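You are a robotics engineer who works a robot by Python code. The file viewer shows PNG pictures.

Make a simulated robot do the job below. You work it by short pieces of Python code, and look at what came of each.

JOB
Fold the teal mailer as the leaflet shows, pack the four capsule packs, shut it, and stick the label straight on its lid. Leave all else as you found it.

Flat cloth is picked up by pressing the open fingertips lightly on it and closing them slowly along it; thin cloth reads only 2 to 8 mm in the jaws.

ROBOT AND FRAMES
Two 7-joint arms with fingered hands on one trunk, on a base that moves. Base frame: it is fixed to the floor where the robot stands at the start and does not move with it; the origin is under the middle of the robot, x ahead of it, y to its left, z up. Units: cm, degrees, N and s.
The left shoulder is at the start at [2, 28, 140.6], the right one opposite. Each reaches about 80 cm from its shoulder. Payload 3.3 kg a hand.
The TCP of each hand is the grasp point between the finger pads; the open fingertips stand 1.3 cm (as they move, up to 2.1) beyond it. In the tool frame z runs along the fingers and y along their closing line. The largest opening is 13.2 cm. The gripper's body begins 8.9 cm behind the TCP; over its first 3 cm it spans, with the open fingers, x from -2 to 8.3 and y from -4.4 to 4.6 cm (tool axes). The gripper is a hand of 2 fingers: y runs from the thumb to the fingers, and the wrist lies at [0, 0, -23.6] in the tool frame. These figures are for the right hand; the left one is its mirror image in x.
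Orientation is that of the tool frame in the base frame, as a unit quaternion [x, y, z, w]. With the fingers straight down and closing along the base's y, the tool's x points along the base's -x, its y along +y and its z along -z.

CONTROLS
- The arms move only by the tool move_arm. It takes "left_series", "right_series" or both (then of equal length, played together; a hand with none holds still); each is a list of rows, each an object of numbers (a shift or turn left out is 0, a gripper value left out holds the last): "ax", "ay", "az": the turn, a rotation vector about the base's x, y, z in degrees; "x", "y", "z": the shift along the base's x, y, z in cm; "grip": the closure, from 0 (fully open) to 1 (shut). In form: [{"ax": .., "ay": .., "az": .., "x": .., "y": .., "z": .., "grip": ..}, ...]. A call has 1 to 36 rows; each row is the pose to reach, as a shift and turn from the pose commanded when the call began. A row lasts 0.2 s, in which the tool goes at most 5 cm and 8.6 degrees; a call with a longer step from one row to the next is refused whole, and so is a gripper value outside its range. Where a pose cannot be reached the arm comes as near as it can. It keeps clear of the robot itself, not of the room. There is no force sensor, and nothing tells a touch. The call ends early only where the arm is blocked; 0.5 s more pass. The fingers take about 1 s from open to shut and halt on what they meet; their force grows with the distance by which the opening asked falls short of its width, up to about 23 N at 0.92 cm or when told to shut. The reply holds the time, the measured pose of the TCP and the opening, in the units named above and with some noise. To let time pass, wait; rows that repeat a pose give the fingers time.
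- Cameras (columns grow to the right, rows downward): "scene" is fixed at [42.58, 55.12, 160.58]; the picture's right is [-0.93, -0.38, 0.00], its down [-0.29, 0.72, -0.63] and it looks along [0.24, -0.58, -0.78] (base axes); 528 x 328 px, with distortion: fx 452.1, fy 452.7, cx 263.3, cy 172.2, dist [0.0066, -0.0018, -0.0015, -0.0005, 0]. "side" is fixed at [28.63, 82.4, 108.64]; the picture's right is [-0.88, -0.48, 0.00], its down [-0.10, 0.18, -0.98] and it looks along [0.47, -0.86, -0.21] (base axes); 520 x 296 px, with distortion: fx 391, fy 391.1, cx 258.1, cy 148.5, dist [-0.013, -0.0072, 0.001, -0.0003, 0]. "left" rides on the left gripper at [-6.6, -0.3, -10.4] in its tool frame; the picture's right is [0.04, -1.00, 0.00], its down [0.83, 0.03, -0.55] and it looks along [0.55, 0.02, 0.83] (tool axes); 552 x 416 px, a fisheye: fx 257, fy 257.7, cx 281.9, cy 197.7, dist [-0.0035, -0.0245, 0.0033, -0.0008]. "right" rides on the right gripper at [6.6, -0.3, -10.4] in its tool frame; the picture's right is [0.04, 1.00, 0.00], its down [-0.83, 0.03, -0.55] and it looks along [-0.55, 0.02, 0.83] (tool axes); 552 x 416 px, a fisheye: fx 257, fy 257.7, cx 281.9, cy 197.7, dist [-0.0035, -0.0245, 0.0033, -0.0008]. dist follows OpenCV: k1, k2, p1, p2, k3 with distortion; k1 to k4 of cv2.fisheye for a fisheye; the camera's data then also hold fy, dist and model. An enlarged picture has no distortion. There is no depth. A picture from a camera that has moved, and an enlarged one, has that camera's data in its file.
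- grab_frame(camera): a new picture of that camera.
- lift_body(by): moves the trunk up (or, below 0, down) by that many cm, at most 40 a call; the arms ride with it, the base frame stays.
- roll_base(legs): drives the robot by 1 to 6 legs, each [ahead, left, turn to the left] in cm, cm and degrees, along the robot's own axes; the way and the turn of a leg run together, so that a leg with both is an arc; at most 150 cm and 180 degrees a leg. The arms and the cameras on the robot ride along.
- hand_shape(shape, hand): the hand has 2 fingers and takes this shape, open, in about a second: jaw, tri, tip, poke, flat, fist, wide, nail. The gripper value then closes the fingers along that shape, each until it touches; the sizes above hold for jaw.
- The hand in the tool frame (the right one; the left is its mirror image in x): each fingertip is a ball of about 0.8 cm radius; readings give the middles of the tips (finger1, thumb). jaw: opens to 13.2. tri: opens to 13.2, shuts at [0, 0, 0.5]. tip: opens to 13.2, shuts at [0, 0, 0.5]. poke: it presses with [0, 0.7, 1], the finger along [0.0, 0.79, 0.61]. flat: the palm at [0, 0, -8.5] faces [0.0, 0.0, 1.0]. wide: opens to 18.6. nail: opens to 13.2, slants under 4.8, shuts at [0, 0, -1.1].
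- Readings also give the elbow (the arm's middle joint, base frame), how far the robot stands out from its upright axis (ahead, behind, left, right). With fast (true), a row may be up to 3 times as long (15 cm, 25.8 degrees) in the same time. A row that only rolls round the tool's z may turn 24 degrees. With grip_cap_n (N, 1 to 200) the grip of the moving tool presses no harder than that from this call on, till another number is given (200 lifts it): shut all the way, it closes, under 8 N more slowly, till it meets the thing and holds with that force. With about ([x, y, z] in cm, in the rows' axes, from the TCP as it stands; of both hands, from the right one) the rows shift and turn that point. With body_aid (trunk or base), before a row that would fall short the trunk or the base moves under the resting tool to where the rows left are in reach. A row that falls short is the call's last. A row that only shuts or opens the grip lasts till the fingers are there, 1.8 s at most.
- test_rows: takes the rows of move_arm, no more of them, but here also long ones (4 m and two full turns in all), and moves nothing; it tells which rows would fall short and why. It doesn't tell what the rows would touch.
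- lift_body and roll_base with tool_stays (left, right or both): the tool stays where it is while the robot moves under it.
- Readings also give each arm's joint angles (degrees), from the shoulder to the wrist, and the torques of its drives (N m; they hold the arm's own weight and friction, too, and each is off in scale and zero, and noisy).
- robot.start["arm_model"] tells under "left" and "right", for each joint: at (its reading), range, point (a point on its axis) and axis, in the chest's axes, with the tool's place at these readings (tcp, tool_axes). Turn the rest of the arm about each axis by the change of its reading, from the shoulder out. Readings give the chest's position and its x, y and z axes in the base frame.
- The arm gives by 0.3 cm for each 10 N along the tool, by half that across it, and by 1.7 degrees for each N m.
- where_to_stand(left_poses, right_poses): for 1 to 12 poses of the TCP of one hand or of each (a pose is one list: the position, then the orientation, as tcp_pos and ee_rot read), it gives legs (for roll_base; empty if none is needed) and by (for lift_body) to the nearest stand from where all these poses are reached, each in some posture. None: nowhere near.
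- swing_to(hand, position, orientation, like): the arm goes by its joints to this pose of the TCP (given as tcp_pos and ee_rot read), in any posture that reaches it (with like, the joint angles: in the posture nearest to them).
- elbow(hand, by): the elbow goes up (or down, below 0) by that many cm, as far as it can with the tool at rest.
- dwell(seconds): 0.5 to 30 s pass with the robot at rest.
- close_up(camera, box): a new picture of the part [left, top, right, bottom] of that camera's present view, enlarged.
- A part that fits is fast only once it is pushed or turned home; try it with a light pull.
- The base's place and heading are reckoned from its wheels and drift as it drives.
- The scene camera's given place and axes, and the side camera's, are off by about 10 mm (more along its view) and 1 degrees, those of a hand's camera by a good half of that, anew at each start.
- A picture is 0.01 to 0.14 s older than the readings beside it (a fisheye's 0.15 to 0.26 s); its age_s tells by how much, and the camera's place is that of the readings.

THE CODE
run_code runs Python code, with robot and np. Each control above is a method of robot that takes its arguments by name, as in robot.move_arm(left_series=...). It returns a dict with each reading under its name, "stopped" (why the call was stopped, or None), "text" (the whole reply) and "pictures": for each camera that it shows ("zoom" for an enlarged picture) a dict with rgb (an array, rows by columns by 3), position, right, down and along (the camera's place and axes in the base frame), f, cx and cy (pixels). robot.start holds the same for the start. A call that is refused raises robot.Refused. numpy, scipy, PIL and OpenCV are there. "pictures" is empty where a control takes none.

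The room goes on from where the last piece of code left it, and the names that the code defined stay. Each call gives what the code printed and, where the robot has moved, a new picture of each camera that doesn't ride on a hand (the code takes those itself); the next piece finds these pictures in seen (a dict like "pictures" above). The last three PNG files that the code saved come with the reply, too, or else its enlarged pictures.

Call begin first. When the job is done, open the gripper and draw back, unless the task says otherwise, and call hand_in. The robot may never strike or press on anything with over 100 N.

Request:
begin()

```text
The code runs in /workdir/runs/start0.
clock: 0.0
left_tcp_pos: [28.25, 0.53, 100.69]
left_ee_rot: [0.0, 1.0, 0.001, -0.001]
left_opening: 13.2
left_shape: jaw
left_fingertips: [[-0.02, 7.39, 0.47], [-0.01, -7.58, 0.51]]
left_joint angles: [77.9, -9.8, -97.9, 86.9, -83.6, -11.7, -83.0]
left_joint torques: [10.94, -1.28, 6.03, 0.87, -0.04, 0.02, 0.1]
left_elbow: [29.76, 19.99, 134.09]
right_tcp_pos: [32.77, -24.42, 96.77]
right_ee_rot: [0.0, 1.0, 0.001, -0.001]
right_opening: 13.21
right_shape: jaw
right_fingertips: [[0.01, 7.32, 0.49], [-0.03, -7.39, 0.59]]
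right_joint angles: [4.5, -2.6, -3.9, 110.4, -5.5, -115.0, -81.0]
right_joint torques: [6.64, -1.02, -0.49, 4.46, -0.01, 0.02, 0.05]
right_elbow: [6.96, -26.41, 111.62]
trunk travel left (down, up): [-68.7, 7.4]
robot x, y, heading: [0.23, 0.17, -0.3]
stands out: [37.5, 28.0, 33.9, 33.6]
chest position: [0.37, -0.1, 140.45]
chest axes: [[1.0, 0.0, -0.0039], [0.0, 1.0, 0.0009], [0.0039, -0.0009, 1.0]]
at 0 s; pictures: scene, side
```

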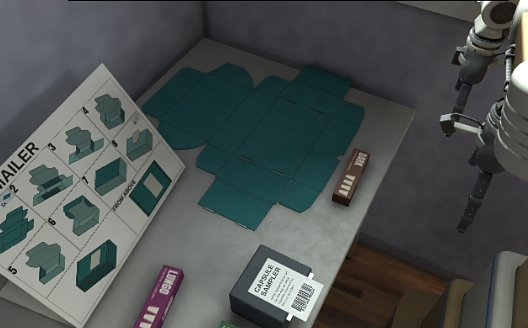

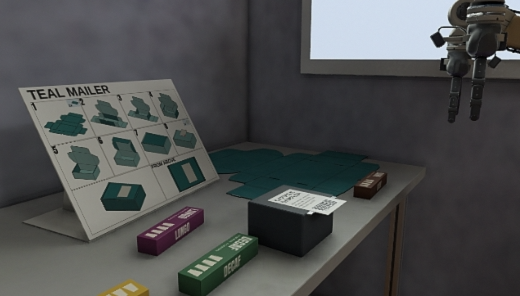

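```python
print(robot.start.keys())
print(robot.start['arm_model'])
for k,v in robot.start['pictures'].items():
    print(k,{a:b for a,b in v.items() if a!='rgb'})
r=robot.close_up(camera='side',box=[15,70,225,245])
r=robot.close_up(camera='scene',box=[0,60,200,328])
r=robot.close_up(camera='scene',box=[130,50,390,240])
print(r['text'])
```

```text
dict_keys(['stopped', 'text', 'clock', 'left_tcp_pos', 'left_ee_rot', 'left_opening', 'left_shape', 'left_fingertips', 'left_joint angles', 'left_joint torques', 'left_elbow', 'right_tcp_pos', 'right_ee_rot', 'right_opening', 'right_shape', 'right_fingertips', 'right_joint angles', 'right_joint torques', 'right_elbow', 'trunk travel left (down, up)', 'robot x, y, heading', 'stands out', 'chest position', 'chest axes', 'pictures', 'arm_model'])
{'left': {'at': [77.86, -9.85, -97.86, 86.91, -83.62, -11.73, -83.04], 'range': [[-66.0, 170.0], [-23.0, 147.0], [-147.0, 147.0], [2.0, 144.0], [-84.0, 84.0], [-115.0, 115.0], [-172.0, 172.0]], 'point': [[1.58, 21.55, 0.08], [1.58, 28.15, 0.07], [10.0, 26.66, -1.71], [29.1, 20.4, -6.15], [29.04, 0.58, -8.86], [27.65, 0.75, -15.8], [27.67, 0.75, -21.3]], 'axis': [[0.0, -1.0, 0.0009], [0.2074, 0.0009, 0.9783], [-0.9639, 0.1712, 0.2042], [-0.1826, 0.1338, -0.974], [-0.9729, 0.1184, 0.1986], [0.1207, 0.9927, -0.0003], [-0.0047, 0.0009, 1.0]], 'slides': [False, False, False, False, False, False, False], 'tcp': [27.76, 0.73, -39.44], 'tool_axes': [[-1.0, -0.0004, -0.0047], [-0.0004, 1.0, -0.0009], [0.0047, -0.0009, -1.0]]}, 'right': {'at': [4.47, -2.61, -3.88, 110.4, -5.47, -114.98, -80.97], 'range': [[-66.0, 170.0], [-23.0, 147.0], [-147.0, 147.0], [2.0, 144.0], [-84.0, 84.0], [-115.0, 115.0], [-172.0, 172.0]], 'point': [[1.58, -21.29, 0.11], [1.58, -27.89, 0.12], [2.29, -27.5, -8.58], [6.75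, -26.4, -28.64], [25.84, -25.27, -22.77], [32.16, -24.26, -19.74], [32.19, -24.26, -25.24]], 'axis': [[0.0, -1.0, 0.0009], [-0.9967, -0.0001, -0.081], [0.0809, 0.0446, -0.9957], [0.0711, -0.9967, -0.0389], [0.4224, 0.0654, -0.904], [0.1569, -0.9876, 0.0018], [0.0058, -0.0009, -1.0]], 'slides': [False, False, False, False, False, False, False], 'tcp': [32.29, -24.28, -43.38], 'tool_axes': [[-1.0, 0.0, -0.0058], [0.0, 1.0, -0.0009], [0.0058, -0.0009, -1.0]]}}
scene {'position': array([ 42.58,  55.12, 160.58]), 'right': array([-0.9259, -0.3777,  0.    ]), 'down': array([-0.2938,  0.7204, -0.6283]), 'along': array([ 0.2373, -0.5818, -0.778 ]), 'f': 452.1, 'cx': 263.3, 'cy': 172.2, 'fy': 452.7, 'dist': array([ 0.0066, -0.0018, -0.0015, -0.0005,  0.    ]), 'model': 'radial', 'age_s': 0.106}
right {'position': array([ 26.31, -24.63, 107.3 ]), 'right': array([-0.0404,  0.9992,  0.0014]), 'down': array([0.8342, 0.033 , 0.5503]), 'along': array([ 0.5499,  0.0234, -0.8349]), 'f': 257.0, 'cx': 281.9, 'cy': 197.7, 'fy': 257.7, 'dist': array([-0.0035, -0.0245,  0.0033, -0.0008]), 'model': 'fisheye', 'age_s': 0.217}
left {'position': array([ 34.99,   0.37, 111.41]), 'right': array([-0.0407, -0.9992, -0.001 ]), 'down': array([-0.8314,  0.0333,  0.5547]), 'along': array([-0.5542,  0.0234, -0.8321]), 'f': 257.0, 'cx': 281.9, 'cy': 197.7, 'fy': 257.7, 'dist': array([-0.0035, -0.0245,  0.0033, -0.0008]), 'model': 'fisheye', 'age_s': 0.219}
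side {'position': array([ 28.63,  82.4 , 108.64]), 'right': array([-0.8753, -0.4836,  0.    ]), 'down': array([-0.1009,  0.1826, -0.978 ]), 'along': array([ 0.4729, -0.856 , -0.2086]), 'f': 391.0, 'cx': 258.1, 'cy': 148.5, 'fy': 391.1, 'dist': array([-0.013 , -0.0072,  0.001 , -0.0003,  0.    ]), 'model': 'radial', 'age_s': 0.112}
1.73 times; it has an f, cx and cy of its own
at 0 s; pictures: 002_zoom.png, 003_zoom.png, 004_zoom.png
```

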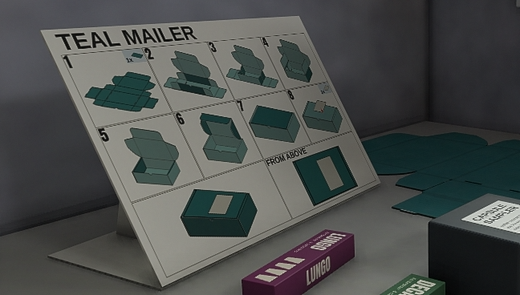

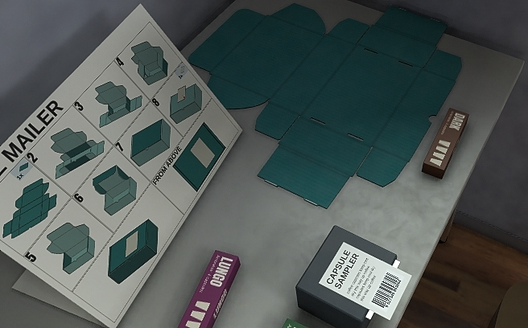

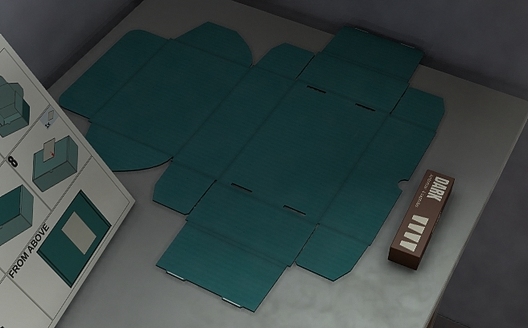

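```python
from PIL import Image
def save(rgb,name,s=1):
    im=Image.fromarray(np.asarray(rgb).astype(np.uint8))
    if s!=1: im=im.resize((int(im.width*s),int(im.height*s)),Image.LANCZOS)
    im.save(name)
r=robot.close_up(camera='side',box=[30,85,110,140]); save(r['pictures']['zoom']['rgb'],'a.png',2)
r=robot.close_up(camera='side',box=[95,80,195,140]); save(r['pictures']['zoom']['rgb'],'b.png',2)
r=robot.close_up(camera='side',box=[45,125,145,185]); save(r['pictures']['zoom']['rgb'],'c.png',2)
```

```text
at 0 s; pictures: a.png, b.png, c.png
```

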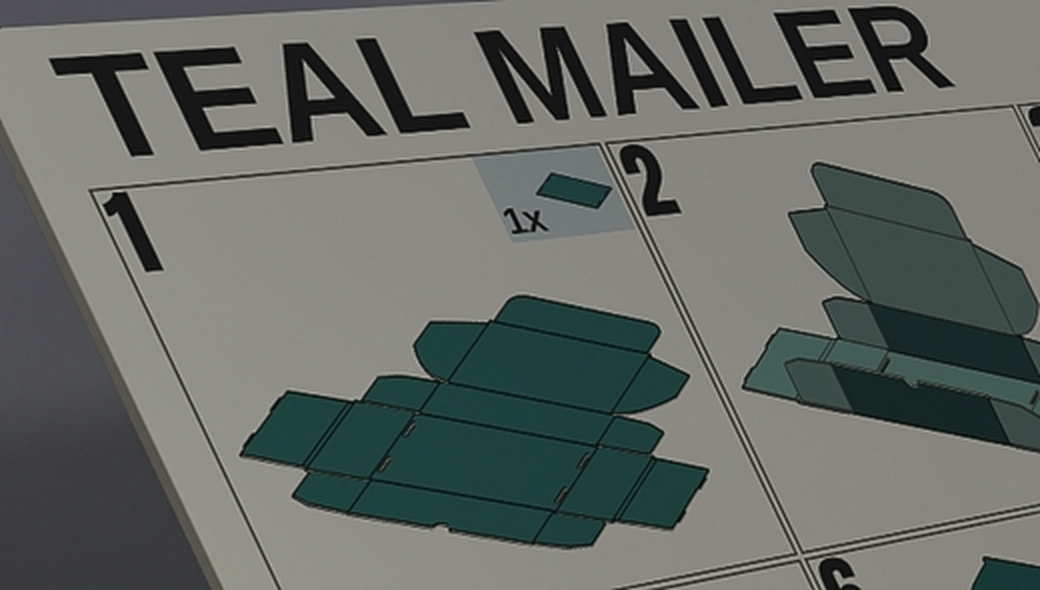

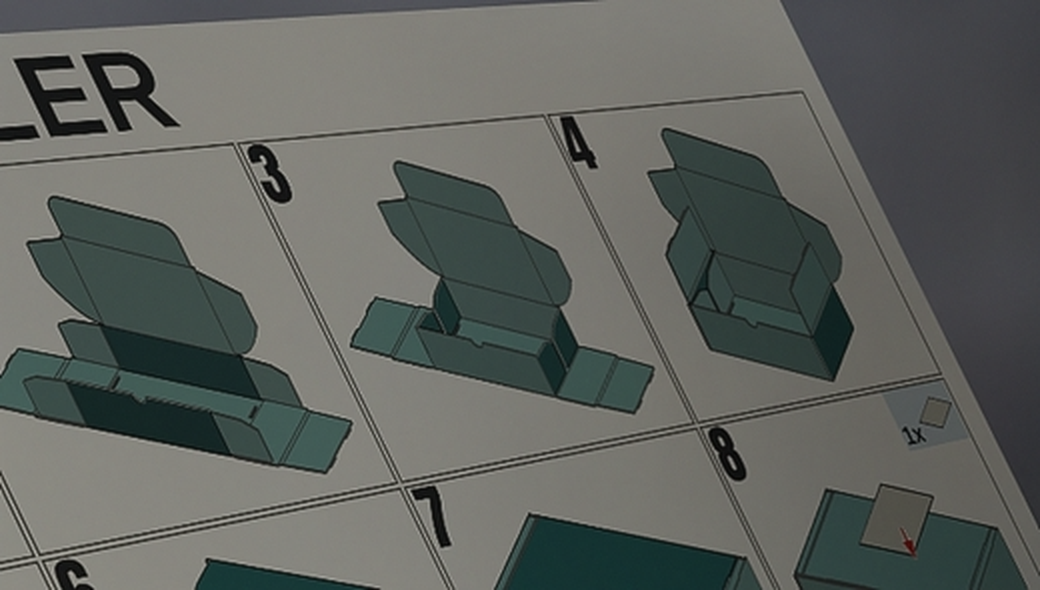

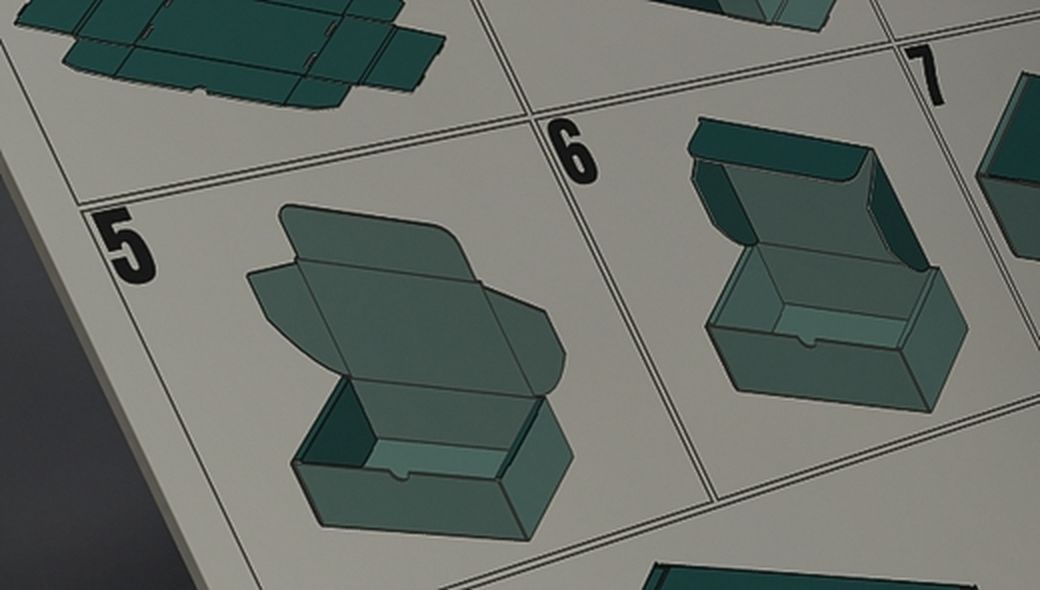

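```python
r=robot.close_up(camera='side',box=[130,110,215,165]); save(r['pictures']['zoom']['rgb'],'a.png',2)
r=robot.close_up(camera='side',box=[85,150,225,230]); save(r['pictures']['zoom']['rgb'],'b.png',2)
r=robot.close_up(camera='scene',box=[60,100,200,240]); save(r['pictures']['zoom']['rgb'],'c.png',2)
```

```text
at 0 s; pictures: a.png, b.png, c.png
```

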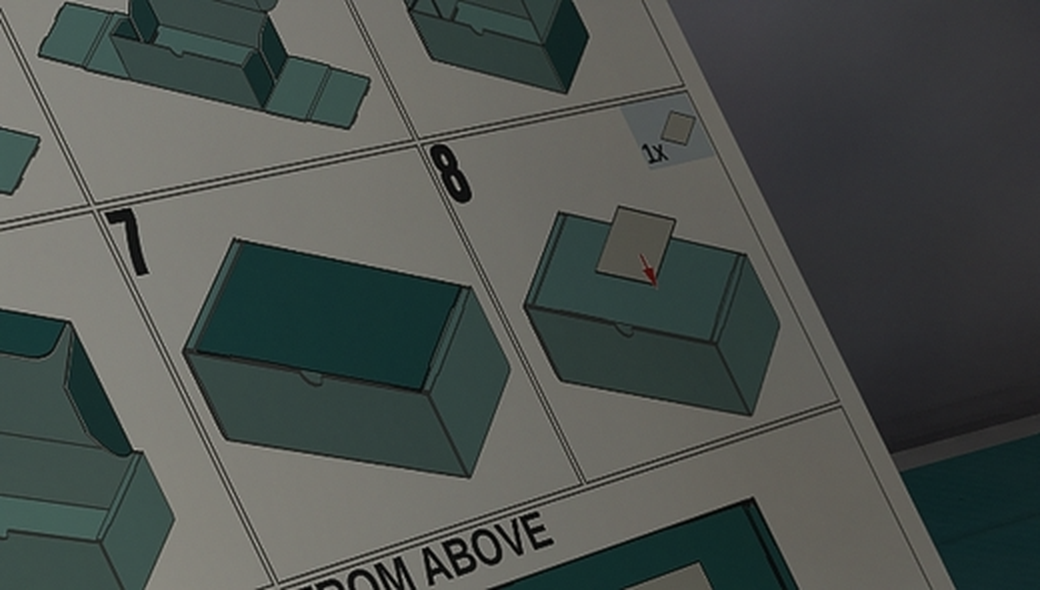

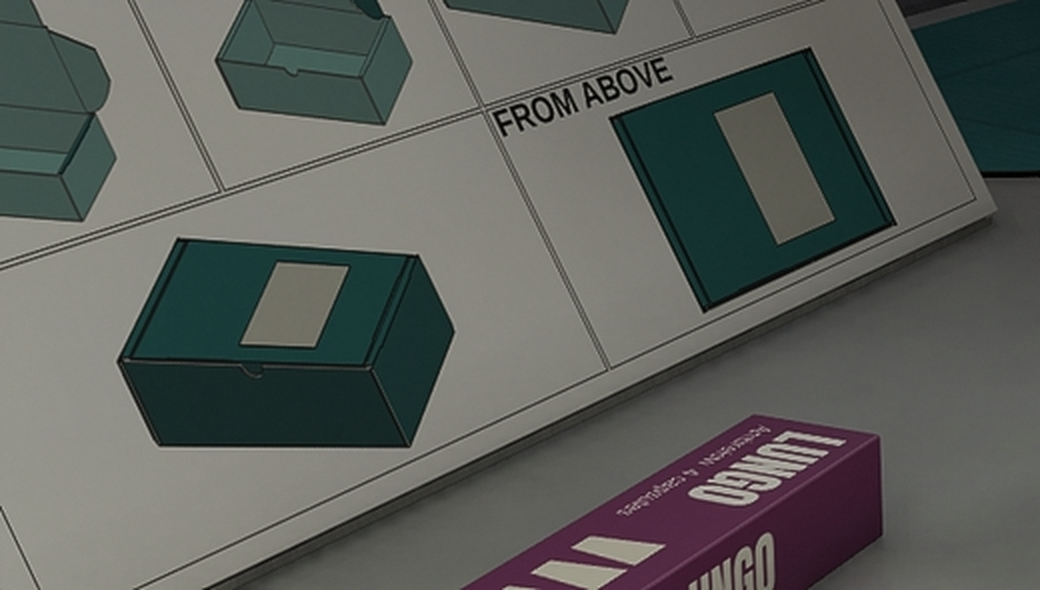

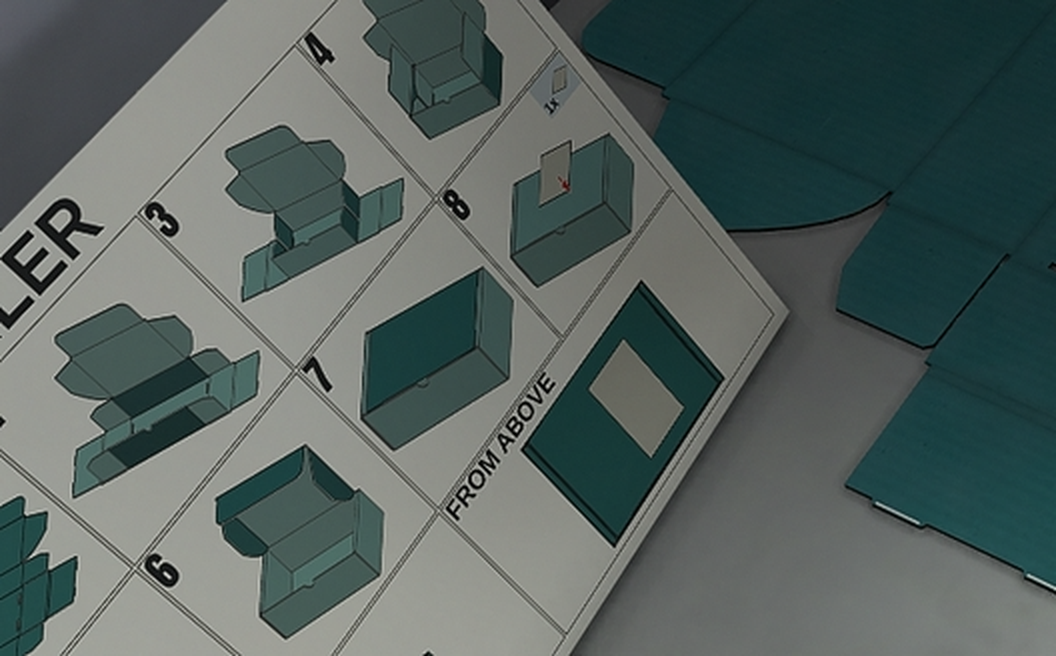

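```python
import cv2, time
from scipy.spatial.transform import Rotation as Rot
save(robot.start['pictures']['left']['rgb'],'a.png',1.5)
save(robot.start['pictures']['right']['rgb'],'b.png',1.5)
r=robot.close_up(camera='side',box=[80,140,420,296]); save(r['pictures']['zoom']['rgb'],'c.png',2)
```

```text
at 0 s; pictures: a.png, b.png, c.png
```

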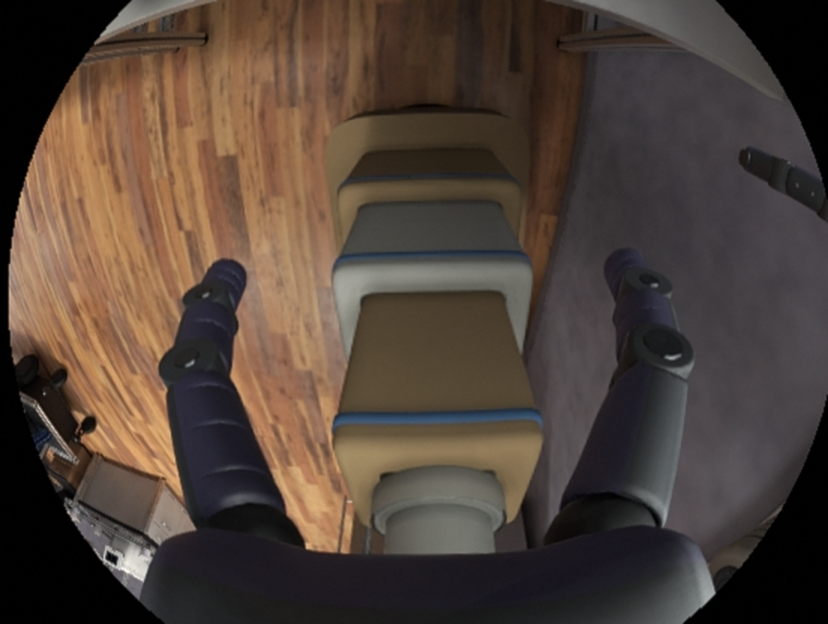

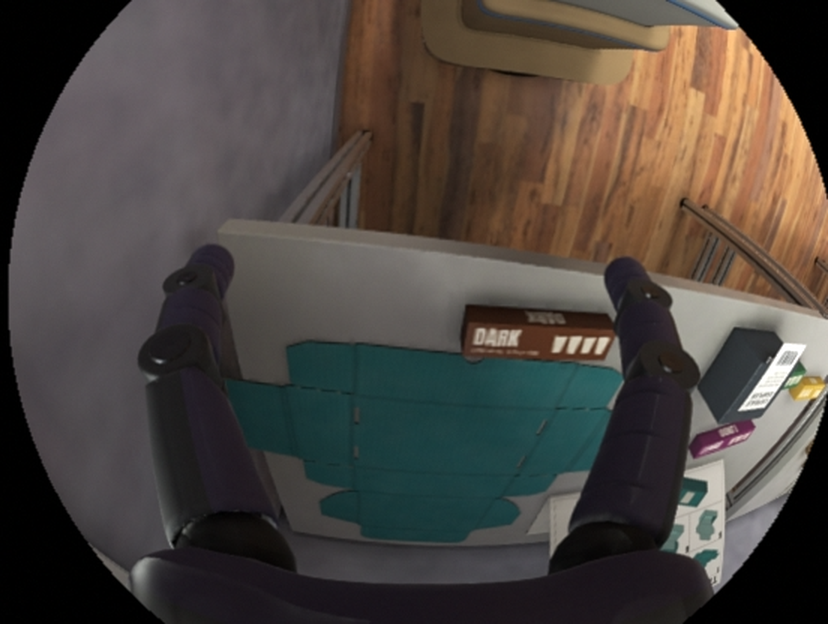

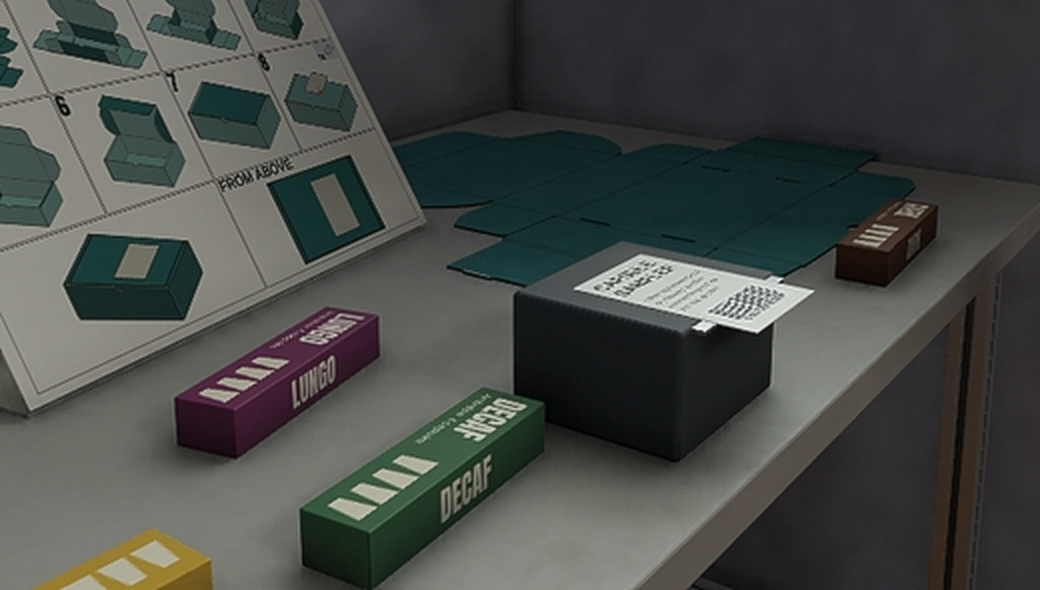

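```python
def ray(c,u,v):
    fx=c['f']; fy=c.get('fy',fx)
    K=np.array([[fx,0,c['cx']],[0,fy,c['cy']],[0,0,1.]])
    m=c.get('model',None)
    p=np.array([[[u,v]]],float)
    if m=='fisheye':
        x=(u-c['cx'])/fx; y=(v-c['cy'])/fy; td=np.hypot(x,y); k=c['dist']; t=td
        for _ in range(20):
            f=t*(1+k[0]*t**2+k[1]*t**4+k[2]*t**6+k[3]*t**8)-td
            df=1+3*k[0]*t**2+5*k[1]*t**4+7*k[2]*t**6+9*k[3]*t**8
            t-=f/df
        s=np.sin(t)/max(td,1e-9); d=np.array([x*s,y*s,np.cos(t)])
    elif m=='radial' and c.get('dist') is not None:
        q=cv2.undistortPoints(p,K,np.array(c['dist'],float))[0,0]; d=np.array([q[0],q[1],1])
    else:
        d=np.array([(u-c['cx'])/fx,(v-c['cy'])/fy,1])
    w=d[0]*np.array(c['right'])+d[1]*np.array(c['down'])+d[2]*np.array(c['along'])
    return np.array(c['position'],float),w/np.linalg.norm(w)
def proj(c,P):
    P=np.atleast_2d(np.array(P,float))-np.array(c['position'])
    X=P@np.array(c['right']);Y=P@np.array(c['down']);Z=P@np.array(c['along'])
    fx=c['f']; fy=c.get('fy',fx); m=c.get('model',None)
    if m=='fisheye':
        r=np.hypot(X,Y); t=np.arctan2(r,Z); k=c['dist']
        td=t*(1+k[0]*t**2+k[1]*t**4+k[2]*t**6+k[3]*t**8); s=td/np.maximum(r,1e-9)
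        x=X*s;y=Y*s
    else:
        x=X/Z;y=Y/Z
        if m=='radial' and c.get('dist') is not None:
            k1,k2,p1,p2,k3=c['dist']; r2=x*x+y*y; g=1+k1*r2+k2*r2**2+k3*r2**3
            x,y=x*g+2*p1*x*y+p2*(r2+2*x*x), y*g+p1*(r2+2*y*y)+2*p2*x*y
    return np.stack([fx*x+c['cx'],fy*y+c['cy']],1)
def onz(c,u,v,z):
    o,d=ray(c,u,v); return o+d*(z-o[2])/d[2]
def tri(*obs):
    A=np.zeros((3,3));b=np.zeros(3);rs=[]
    for c,u,v in obs:
        o,d=ray(c,u,v);M=np.eye(3)-np.outer(d,d);A+=M;b+=M@o;rs.append((o,M))
    P=np.linalg.solve(A,b)
    return P,[round(float(np.linalg.norm(M@(P-o))),2) for o,M in rs]
np.set_printoptions(precision=2,suppress=True,linewidth=150)
S=robot.start['pictures']
print(tri((S['scene'],415,109),(S['side'],426,168),(S['right'],149,153)))
print(tri((S['scene'],204,38),(S['side'],248,141)))
print({a:b for a,b in r['pictures']['zoom'].items() if a!='rgb'})
```

```text
(array([ 39.  , -41.66,  78.28]), [0.37, 0.33, 0.19])
(array([103.7 , -46.31,  79.84]), [0.45, 0.45])
{'position': array([ 28.63,  82.4 , 108.64]), 'right': array([-0.88, -0.48,  0.  ]), 'down': array([-0.1 ,  0.18, -0.98]), 'along': array([ 0.47, -0.86, -0.21]), 'f': 595.4, 'cx': 272.2, 'cy': 65.5, 'age_s': 0.112}
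at 0 s; pictures: none, as the robot has not moved
```

```python
from PIL import ImageDraw
def ortho(c,z,xr,yr,ppc=10,grid=5,name=None,gain=1.0):
    # image: up = +x, left = +y
    H=int((xr[1]-xr[0])*ppc);W=int((yr[1]-yr[0])*ppc)
    xs=xr[1]-(np.arange(H)+.5)/ppc; ys=yr[1]-(np.arange(W)+.5)/ppc
    X,Y=np.meshgrid(xs,ys,indexing='ij')
    uv=proj(c,np.stack([X.ravel(),Y.ravel(),np.full(X.size,z)],1)).reshape(H,W,2).astype(np.float32)
    im=cv2.remap(np.asarray(c['rgb']).astype(np.uint8),uv[...,0],uv[...,1],cv2.INTER_CUBIC)
    im=np.clip(im.astype(float)*gain,0,255).astype(np.uint8)
    I=Image.fromarray(im)
    if grid:
        d=ImageDraw.Draw(I,'RGBA')
        for x in np.arange(np.ceil(xr[0]/grid)*grid,xr[1],grid):
            v=(xr[1]-x)*ppc; d.line([(0,v),(W,v)],fill=(255,255,0,60)); d.text((2,v-10),'%g'%x,fill=(255,255,0,255))
        for y in np.arange(np.ceil(yr[0]/grid)*grid,yr[1],grid):
            u=(yr[1]-y)*ppc; d.line([(u,0),(u,H)],fill=(255,255,0,60)); d.text((u+2,2),'%g'%y,fill=(255,255,0,255))
    if name: I.save(name)
    return I
ortho(S['scene'],78.3,(30,110),(-55,55),10,name='a.png',gain=1.6)
ortho(S['right'],78.3,(30,110),(-55,55),10,name='b.png',gain=1.6)
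```

```text
at 0 s; pictures: a.png, b.png
```

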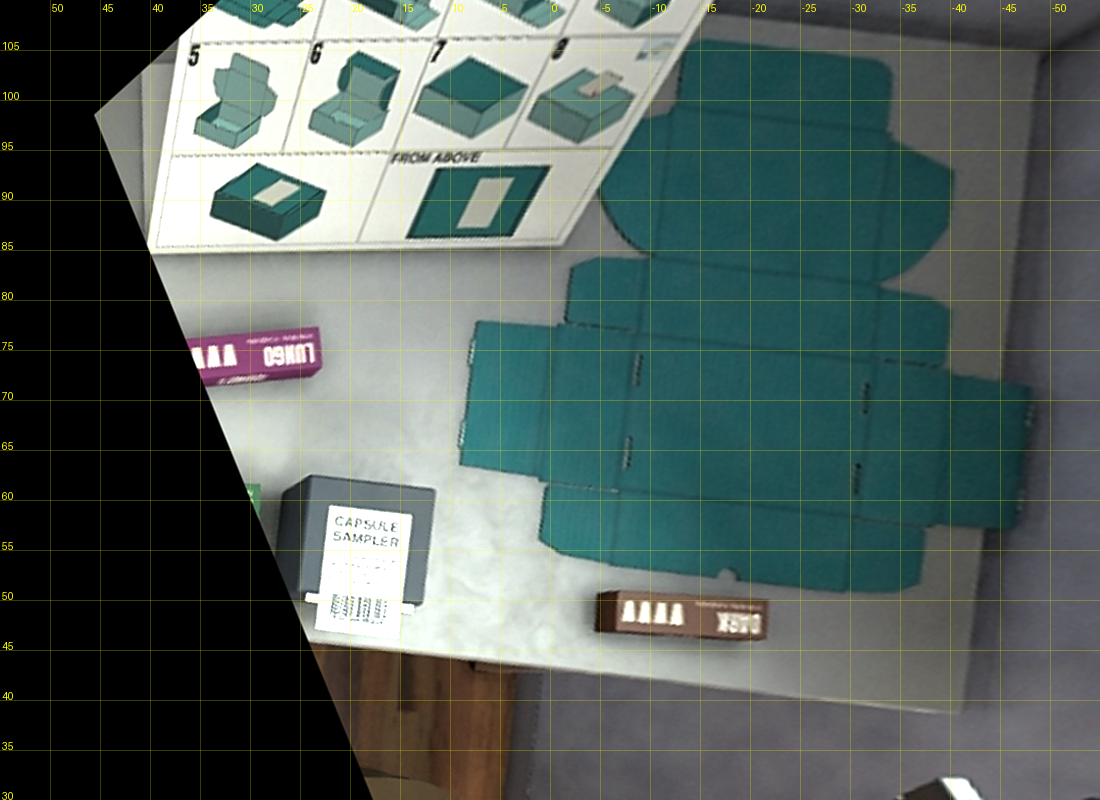

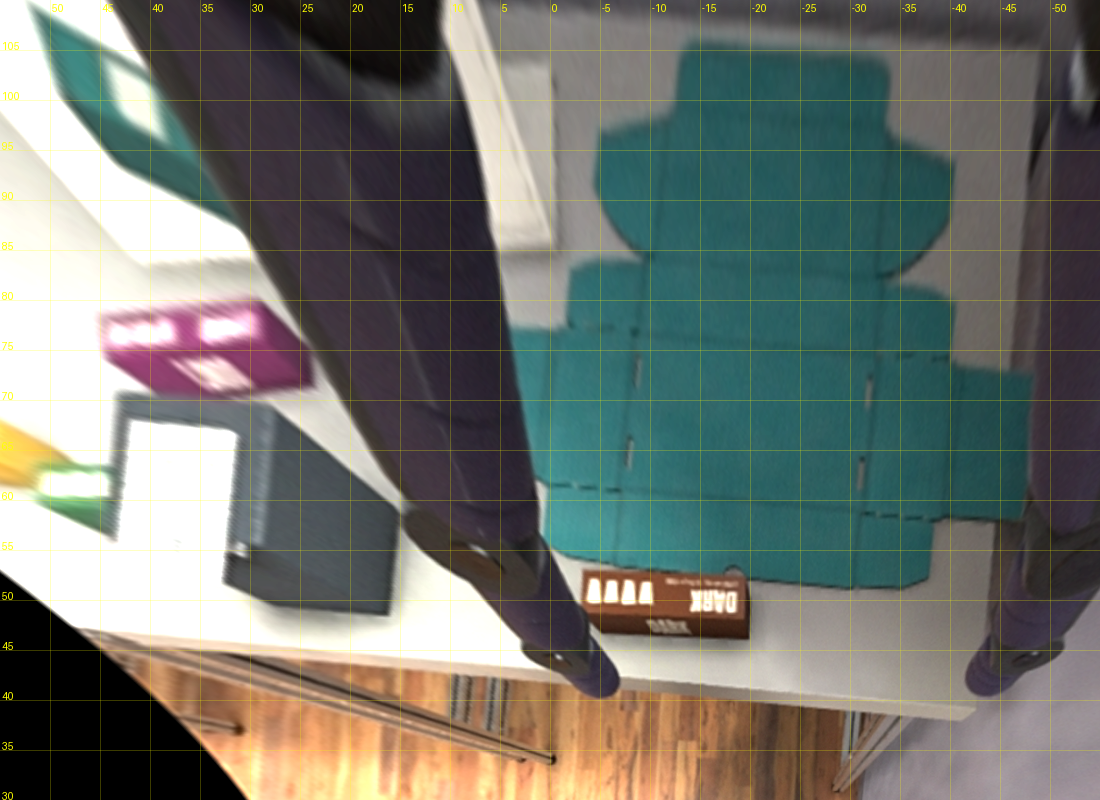

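```python
for u,v in [(352,10),(345,80),(338,150)]:
    print('right cam floor/wall',onz(S['right'],u/1.5,v/1.5,0))
for u,v in [(590,60),(575,170),(545,270)]:
    print('left cam floor/wall',onz(S['left'],u/1.5,v/1.5,0))
for u,v in [(365,133),(685,203)]:
    print('leg',onz(S['right'],u/1.5,v/1.5,0))
for u,v in [(425,40),(460,65),(620,82),(632,70)]:
    print('base',onz(S['right'],u/1.5,v/1.5,15))
r=robot.close_up(camera='side',box=[205,140,305,200]); save(r['pictures']['zoom']['rgb']*2.2*(1)if False else np.clip(r['pictures']['zoom']['rgb']*2.2,0,255),'a.png',2)
r=robot.close_up(camera='side',box=[295,140,395,200]); save(np.clip(r['pictures']['zoom']['rgb']*2.2,0,255),'b.png',2)
r=robot.close_up(camera='scene',box=[185,140,345,240]); save(np.clip(r['pictures']['zoom']['rgb']*1.8,0,255),'c.png',2)
```

```text
right cam floor/wall [  8.23 -43.77   0.  ]
right cam floor/wall [ 28.53 -45.28   0.  ]
right cam floor/wall [ 48.67 -47.5    0.  ]
left cam floor/wall [ 40.71 -48.09   0.  ]
left cam floor/wall [  5.63 -45.27   0.  ]
left cam floor/wall [-29.96 -38.91   0.  ]
leg [ 43.8  -39.74   0.  ]
leg [54.99 67.    0.  ]
base [ 18.43 -24.34  15.  ]
base [ 24.06 -16.16  15.  ]
base [21.63 24.27 15.  ]
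base [17.52 27.42 15.  ]
at 0 s; pictures: a.png, b.png, c.png
```

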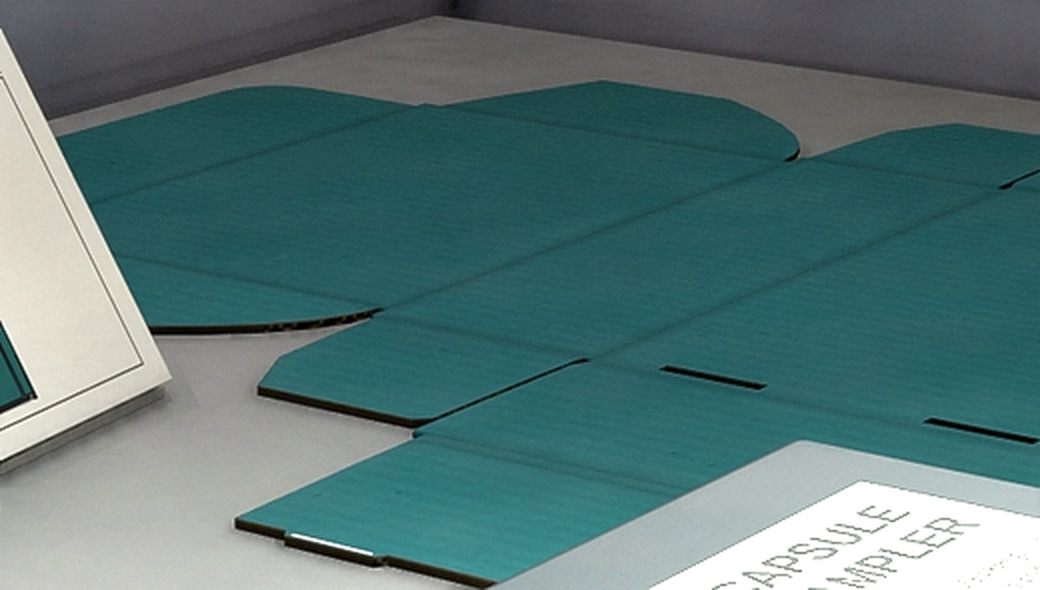

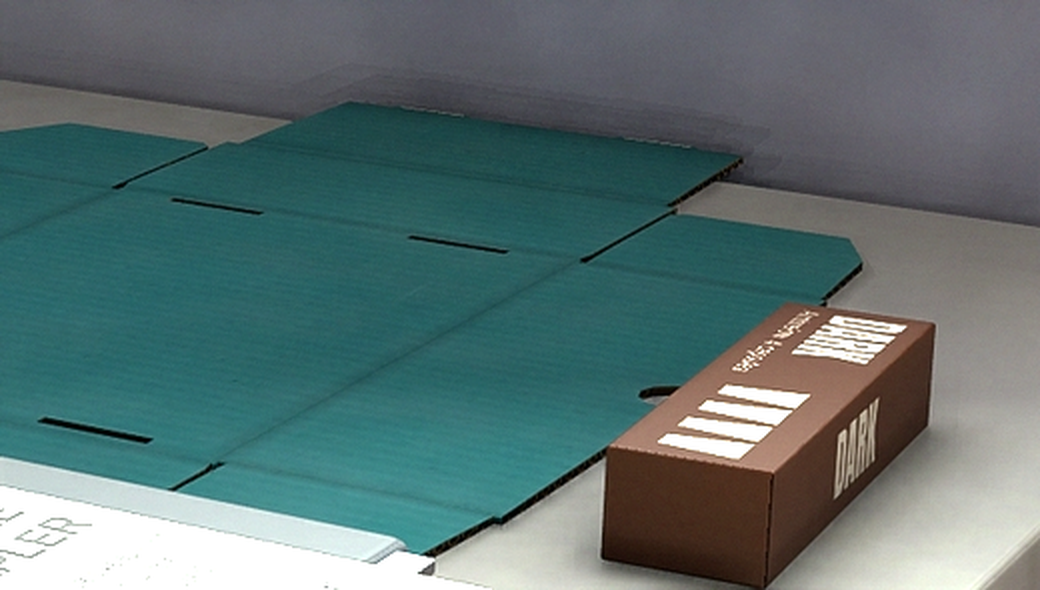

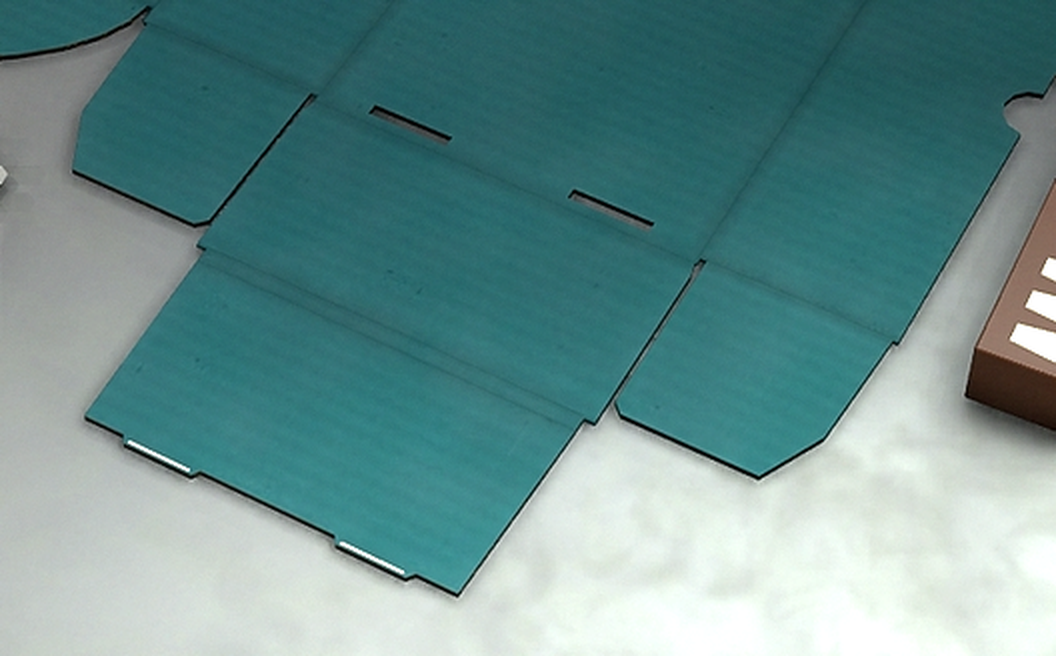

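```python
from scipy.spatial.transform import Slerp
ST={'last':robot.start}
CMD={}
def sync(r=None,hands=('left','right')):
    r=r or ST['last']
    for h in hands:
        CMD[h]=[np.array(r[h+'_tcp_pos'],float),Rot.from_quat(r[h+'_ee_rot'])]
sync()
GR={'left':0.,'right':0.}
def upd(r):
    ST['last']=r; return r
def show(r=None,hands=('left','right')):
    r=r or ST['last']
    for h in hands:
        R=Rot.from_quat(r[h+'_ee_rot'])
        print(h,'tcp',np.array(r[h+'_tcp_pos']),'err',np.array(r[h+'_tcp_pos'])-CMD[h][0],'rerr %.1f'%np.degrees((R*CMD[h][1].inv()).magnitude()),'open',r[h+'_opening'],'elb',np.array(r[h+'_elbow']),'q',np.round(r[h+'_joint angles']).astype(int).tolist())
    if r['stopped']: print('STOPPED',r['stopped'])
def mkrows(paths,v=3.0,w=7.0):
    # paths: hand -> list of (pos,Rot,grip); same number of waypoints for both hands
    hs=list(paths); n=len(paths[hs[0]]); out={h:[] for h in hs}
    cur={h:(CMD[h][0],CMD[h][1],GR[h]) for h in hs}
    for i in range(n):
        k=1; tg={}
        for h in hs:
            wp=paths[h][i]
            p=cur[h][0] if wp[0] is None else np.array(wp[0],float)
            R=cur[h][1] if len(wp)<2 or wp[1] is None else wp[1]
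            g=cur[h][2] if len(wp)<3 or wp[2] is None else wp[2]
            tg[h]=(p,R,g)
            k=max(k,int(np.ceil(np.linalg.norm(p-cur[h][0])/v-1e-6)),int(np.ceil(np.degrees((R*cur[h][1].inv()).magnitude())/w-1e-6)))
        for h in hs:
            p0,R0,g0=cur[h];p1,R1,g1=tg[h];rv=(R1*R0.inv()).as_rotvec()
            for j in range(1,k+1):
                t=j/k; out[h].append((p0+(p1-p0)*t,Rot.from_rotvec(rv*t)*R0,g0+(g1-g0)*t))
            cur[h]=tg[h]
    return out
def rel(h,rows):
    res=[]
    for p,R,g in rows:
        d=p-CMD[h][0]; a=np.degrees((R*CMD[h][1].inv()).as_rotvec())
        res.append(dict(x=float(d[0]),y=float(d[1]),z=float(d[2]),ax=float(a[0]),ay=float(a[1]),az=float(a[2]),grip=float(min(1,max(0,g)))))
    return res
def move(left=None,right=None,v=3.0,w=7.0,quiet=False,**kw):
    paths={}
    if left is not None: paths['left']=left
    if right is not None: paths['right']=right
    out=mkrows(paths,v,w); hs=list(out); N=len(out[hs[0]]); i=0
    while i<N:
        j=min(N,i+36)
        for h in hs:
            for m in range(i,j):
                if np.degrees((out[h][m][1]*CMD[h][1].inv()).magnitude())>170: j=max(i+1,m);break
        args={h+'_series':rel(h,out[h][i:j]) for h in hs}
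        r=upd(robot.move_arm(**args,**kw))
        for h in hs:
            CMD[h]=[out[h][j-1][0],out[h][j-1][1]]; GR[h]=out[h][j-1][2]
        if r['stopped']:
            show(r,hs); print(r['text'][:600]); sync(r,hs); raise RuntimeError('stopped: '+str(r['stopped']))
        i=j
    if not quiet: show(r,hs)
    return r
def test(left=None,right=None):
    paths={}
    if left is not None: paths['left']=left
    if right is not None: paths['right']=right
    out=mkrows(paths,1000,170)
    r=robot.test_rows(**{h+'_series':rel(h,out[h]) for h in out}); print(r['text']); return r
def ori(z,y):
    z=np.array(z,float);z/=np.linalg.norm(z);y=np.array(y,float);y=y-z*(y@z);y/=np.linalg.norm(y)
    return Rot.from_matrix(np.stack([np.cross(y,z),y,z],1))
def Rz(a): return Rot.from_euler('z',a,degrees=True)
def Ry(a): return Rot.from_euler('y',a,degrees=True)
def Rx(a): return Rot.from_euler('x',a,degrees=True)
DOWN=ori([0,0,-1],[0,1,0])
def zoom(cam,box,name=None,s=2,gain=1.0):
    c=robot.close_up(camera=cam,box=[int(b) for b in box])['pictures']['zoom']
    if name: save(np.clip(c['rgb']*float(gain),0,255),name,s)
    return c
def grab(cam,name=None,s=1.6,gain=1.0):
    r=robot.grab_frame(camera=cam); c=r['pictures'][cam]
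    if name: save(np.clip(c['rgb']*float(gain),0,255),name,s)
    return c
r=move(left=[([30,8,98],Rz(-90)*DOWN,0)])
print(r['text'])
```

```text
left tcp [30.08  8.09 98.15] err [0.08 0.09 0.15] rerr 0.2 open 13.2 elb [ 31.13  24.72 140.24] q [92, -2, -123, 100, -57, -4, -170]
clock: 3.6
left_tcp_pos: [30.08, 8.09, 98.15]
left_ee_rot: [0.707, 0.708, 0.0, -0.002]
left_opening: 13.2
left_shape: jaw
left_fingertips: [[-0.02, 7.39, 0.47], [-0.01, -7.58, 0.51]]
left_joint angles: [91.5, -1.8, -122.9, 100.0, -57.4, -4.0, -169.8]
left_joint torques: [11.6, 0.56, 5.33, 0.09, -0.06, 0.07, 0.1]
left_elbow: [31.13, 24.72, 140.24]
right_tcp_pos: [32.82, -24.43, 96.85]
right_ee_rot: [0.0, 1.0, 0.001, -0.001]
right_opening: 13.21
right_shape: jaw
right_fingertips: [[0.01, 7.32, 0.49], [-0.03, -7.39, 0.59]]
right_joint angles: [4.3, -2.6, -3.8, 110.2, -5.5, -114.7, -81.1]
right_joint torques: [6.5, -1.1, -0.46, 4.49, -0.02, 0.02, 0.02]
right_elbow: [7.04, -26.64, 112.13]
left joints allow a turn about the tool's z of: [10.0, -350.0]
trunk travel left (down, up): [-68.7, 7.4]
robot x, y, heading: [0.23, 0.17, -0.3]
stands out: [38.4, 28.0, 34.1, 33.5]
chest position: [0.35, 0.02, 140.78]
chest axes: [[1.0, 0.0, -0.0039], [0.0, 1.0, 0.0006], [0.0039, -0.0006, 1.0]]
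at 4 s; pictures: scene, side
```

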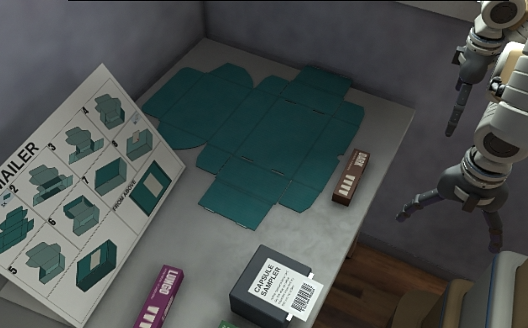

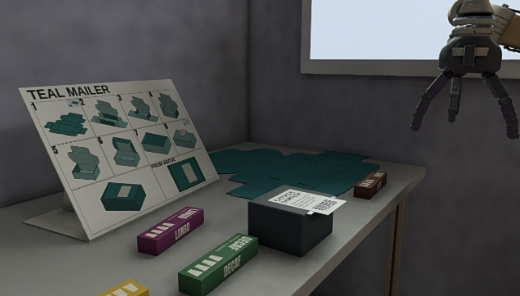

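```python
def planeview(c,O,U,V,ur,vr,ppc=20,grid=2,gain=1.0):
    # U to the right, V up
    O,U,V=[np.array(a,float) for a in (O,U,V)]
    W=int((ur[1]-ur[0])*ppc);H=int((vr[1]-vr[0])*ppc)
    us=ur[0]+(np.arange(W)+.5)/ppc; vs=vr[1]-(np.arange(H)+.5)/ppc
    VV,UU=np.meshgrid(vs,us,indexing='ij')
    P=O+UU.reshape(-1,1)*U+VV.reshape(-1,1)*V
    uv=proj(c,P).reshape(H,W,2).astype(np.float32)
    im=cv2.remap(np.asarray(c['rgb']).astype(np.uint8),uv[...,0],uv[...,1],cv2.INTER_CUBIC)
    I=Image.fromarray(np.clip(im.astype(float)*gain,0,255).astype(np.uint8))
    if grid:
        d=ImageDraw.Draw(I,'RGBA')
        for x in np.arange(np.ceil(vr[0]/grid)*grid,vr[1],grid):
            v=(vr[1]-x)*ppc; d.line([(0,v),(W,v)],fill=(255,255,0,60)); d.text((2,v-10),'%g'%x,fill=(255,255,0,255))
        for y in np.arange(np.ceil(ur[0]/grid)*grid,ur[1],grid):
            u=(y-ur[0])*ppc; d.line([(u,0),(u,H)],fill=(255,255,0,60)); d.text((u+2,2),'%g'%y,fill=(255,255,0,255))
    return I
def tile(ims,name,cols=3):
    w=max(i.width for i in ims);h=max(i.height for i in ims);rows=(len(ims)+cols-1)//cols
    T=Image.new('RGB',(w*cols,h*rows))
    for k,i in enumerate(ims): T.paste(i,((k%cols)*w,(k//cols)*h))
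    T.save(name)
def shape(h,s):
    r=upd(robot.hand_shape(shape=s,hand=h)); GR[h]=0.; return r
def grip(h,g,**kw):
    return move(**{h:[(None,None,g)]},quiet=True,**kw)
ims=[]
def shot(lbl):
    c=zoom('side',[365,0,520,150])
    I=planeview(c,[30,8,98],[-1,0,0],[0,0,1],(-11,9),(-4,18),18,2,2.2)
    ImageDraw.Draw(I).text((30,20),lbl,fill=(255,0,0)); ims.append(I)
    print(lbl,ST['last']['left_opening'],ST['last']['left_fingertips'])
shot('jaw0')
for g in (0.5,0.75,1): grip('left',g); shot('jaw %g'%g)
for s,gs in (('nail',(0.7,0.85,1)),('poke',(0,)),('flat',(0,)),('fist',(0,)),('wide',(0,)),('tip',(1,))):
    shape('left',s)
    for g in gs:
        if g: grip('left',g)
        shot(s+' %g'%g)
tile(ims[:6],'a.png');tile(ims[6:],'b.png')
shape('left','jaw')
```

```text
jaw0 13.2 [[-0.02, 7.39, 0.47], [-0.01, -7.58, 0.51]]
jaw 0.5 6.56 [[0.02, 3.97, 0.47], [0.0, -4.18, 0.48]]
jaw 0.75 3.21 [[-0.04, 2.31, 0.45], [0.01, -2.58, 0.37]]
jaw 1 0.0 [[0.05, 0.62, 0.46], [-0.03, -0.47, 0.39]]
nail 0.7 3.98 [[-0.04, 2.83, -1.08], [0.0, -2.88, -1.06]]
nail 0.85 1.99 [[0.04, 1.85, -1.02], [0.02, -1.87, -1.16]]
nail 1 0.0 [[0.02, 0.37, -1.23], [0.02, -0.59, -1.24]]
poke 0 0.0 [[-0.02, 1.08, -3.1], [0.0, 0.13, 0.6]]
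flat 0 0.0 [[-0.03, 2.95, 1.64], [-0.01, 2.19, 0.17]]
fist 0 0.0 [[-0.02, 0.01, 0.79], [0.02, -0.57, 0.19]]
wide 0 11.8 [[0.01, 6.99, 0.77], [-0.01, -9.17, -0.61]]
tip 1 3.79 [[-0.03, 0.07, 0.26], [-0.03, -4.81, 0.43]]
at 28 s; pictures: scene, side, a.png, b.png
```

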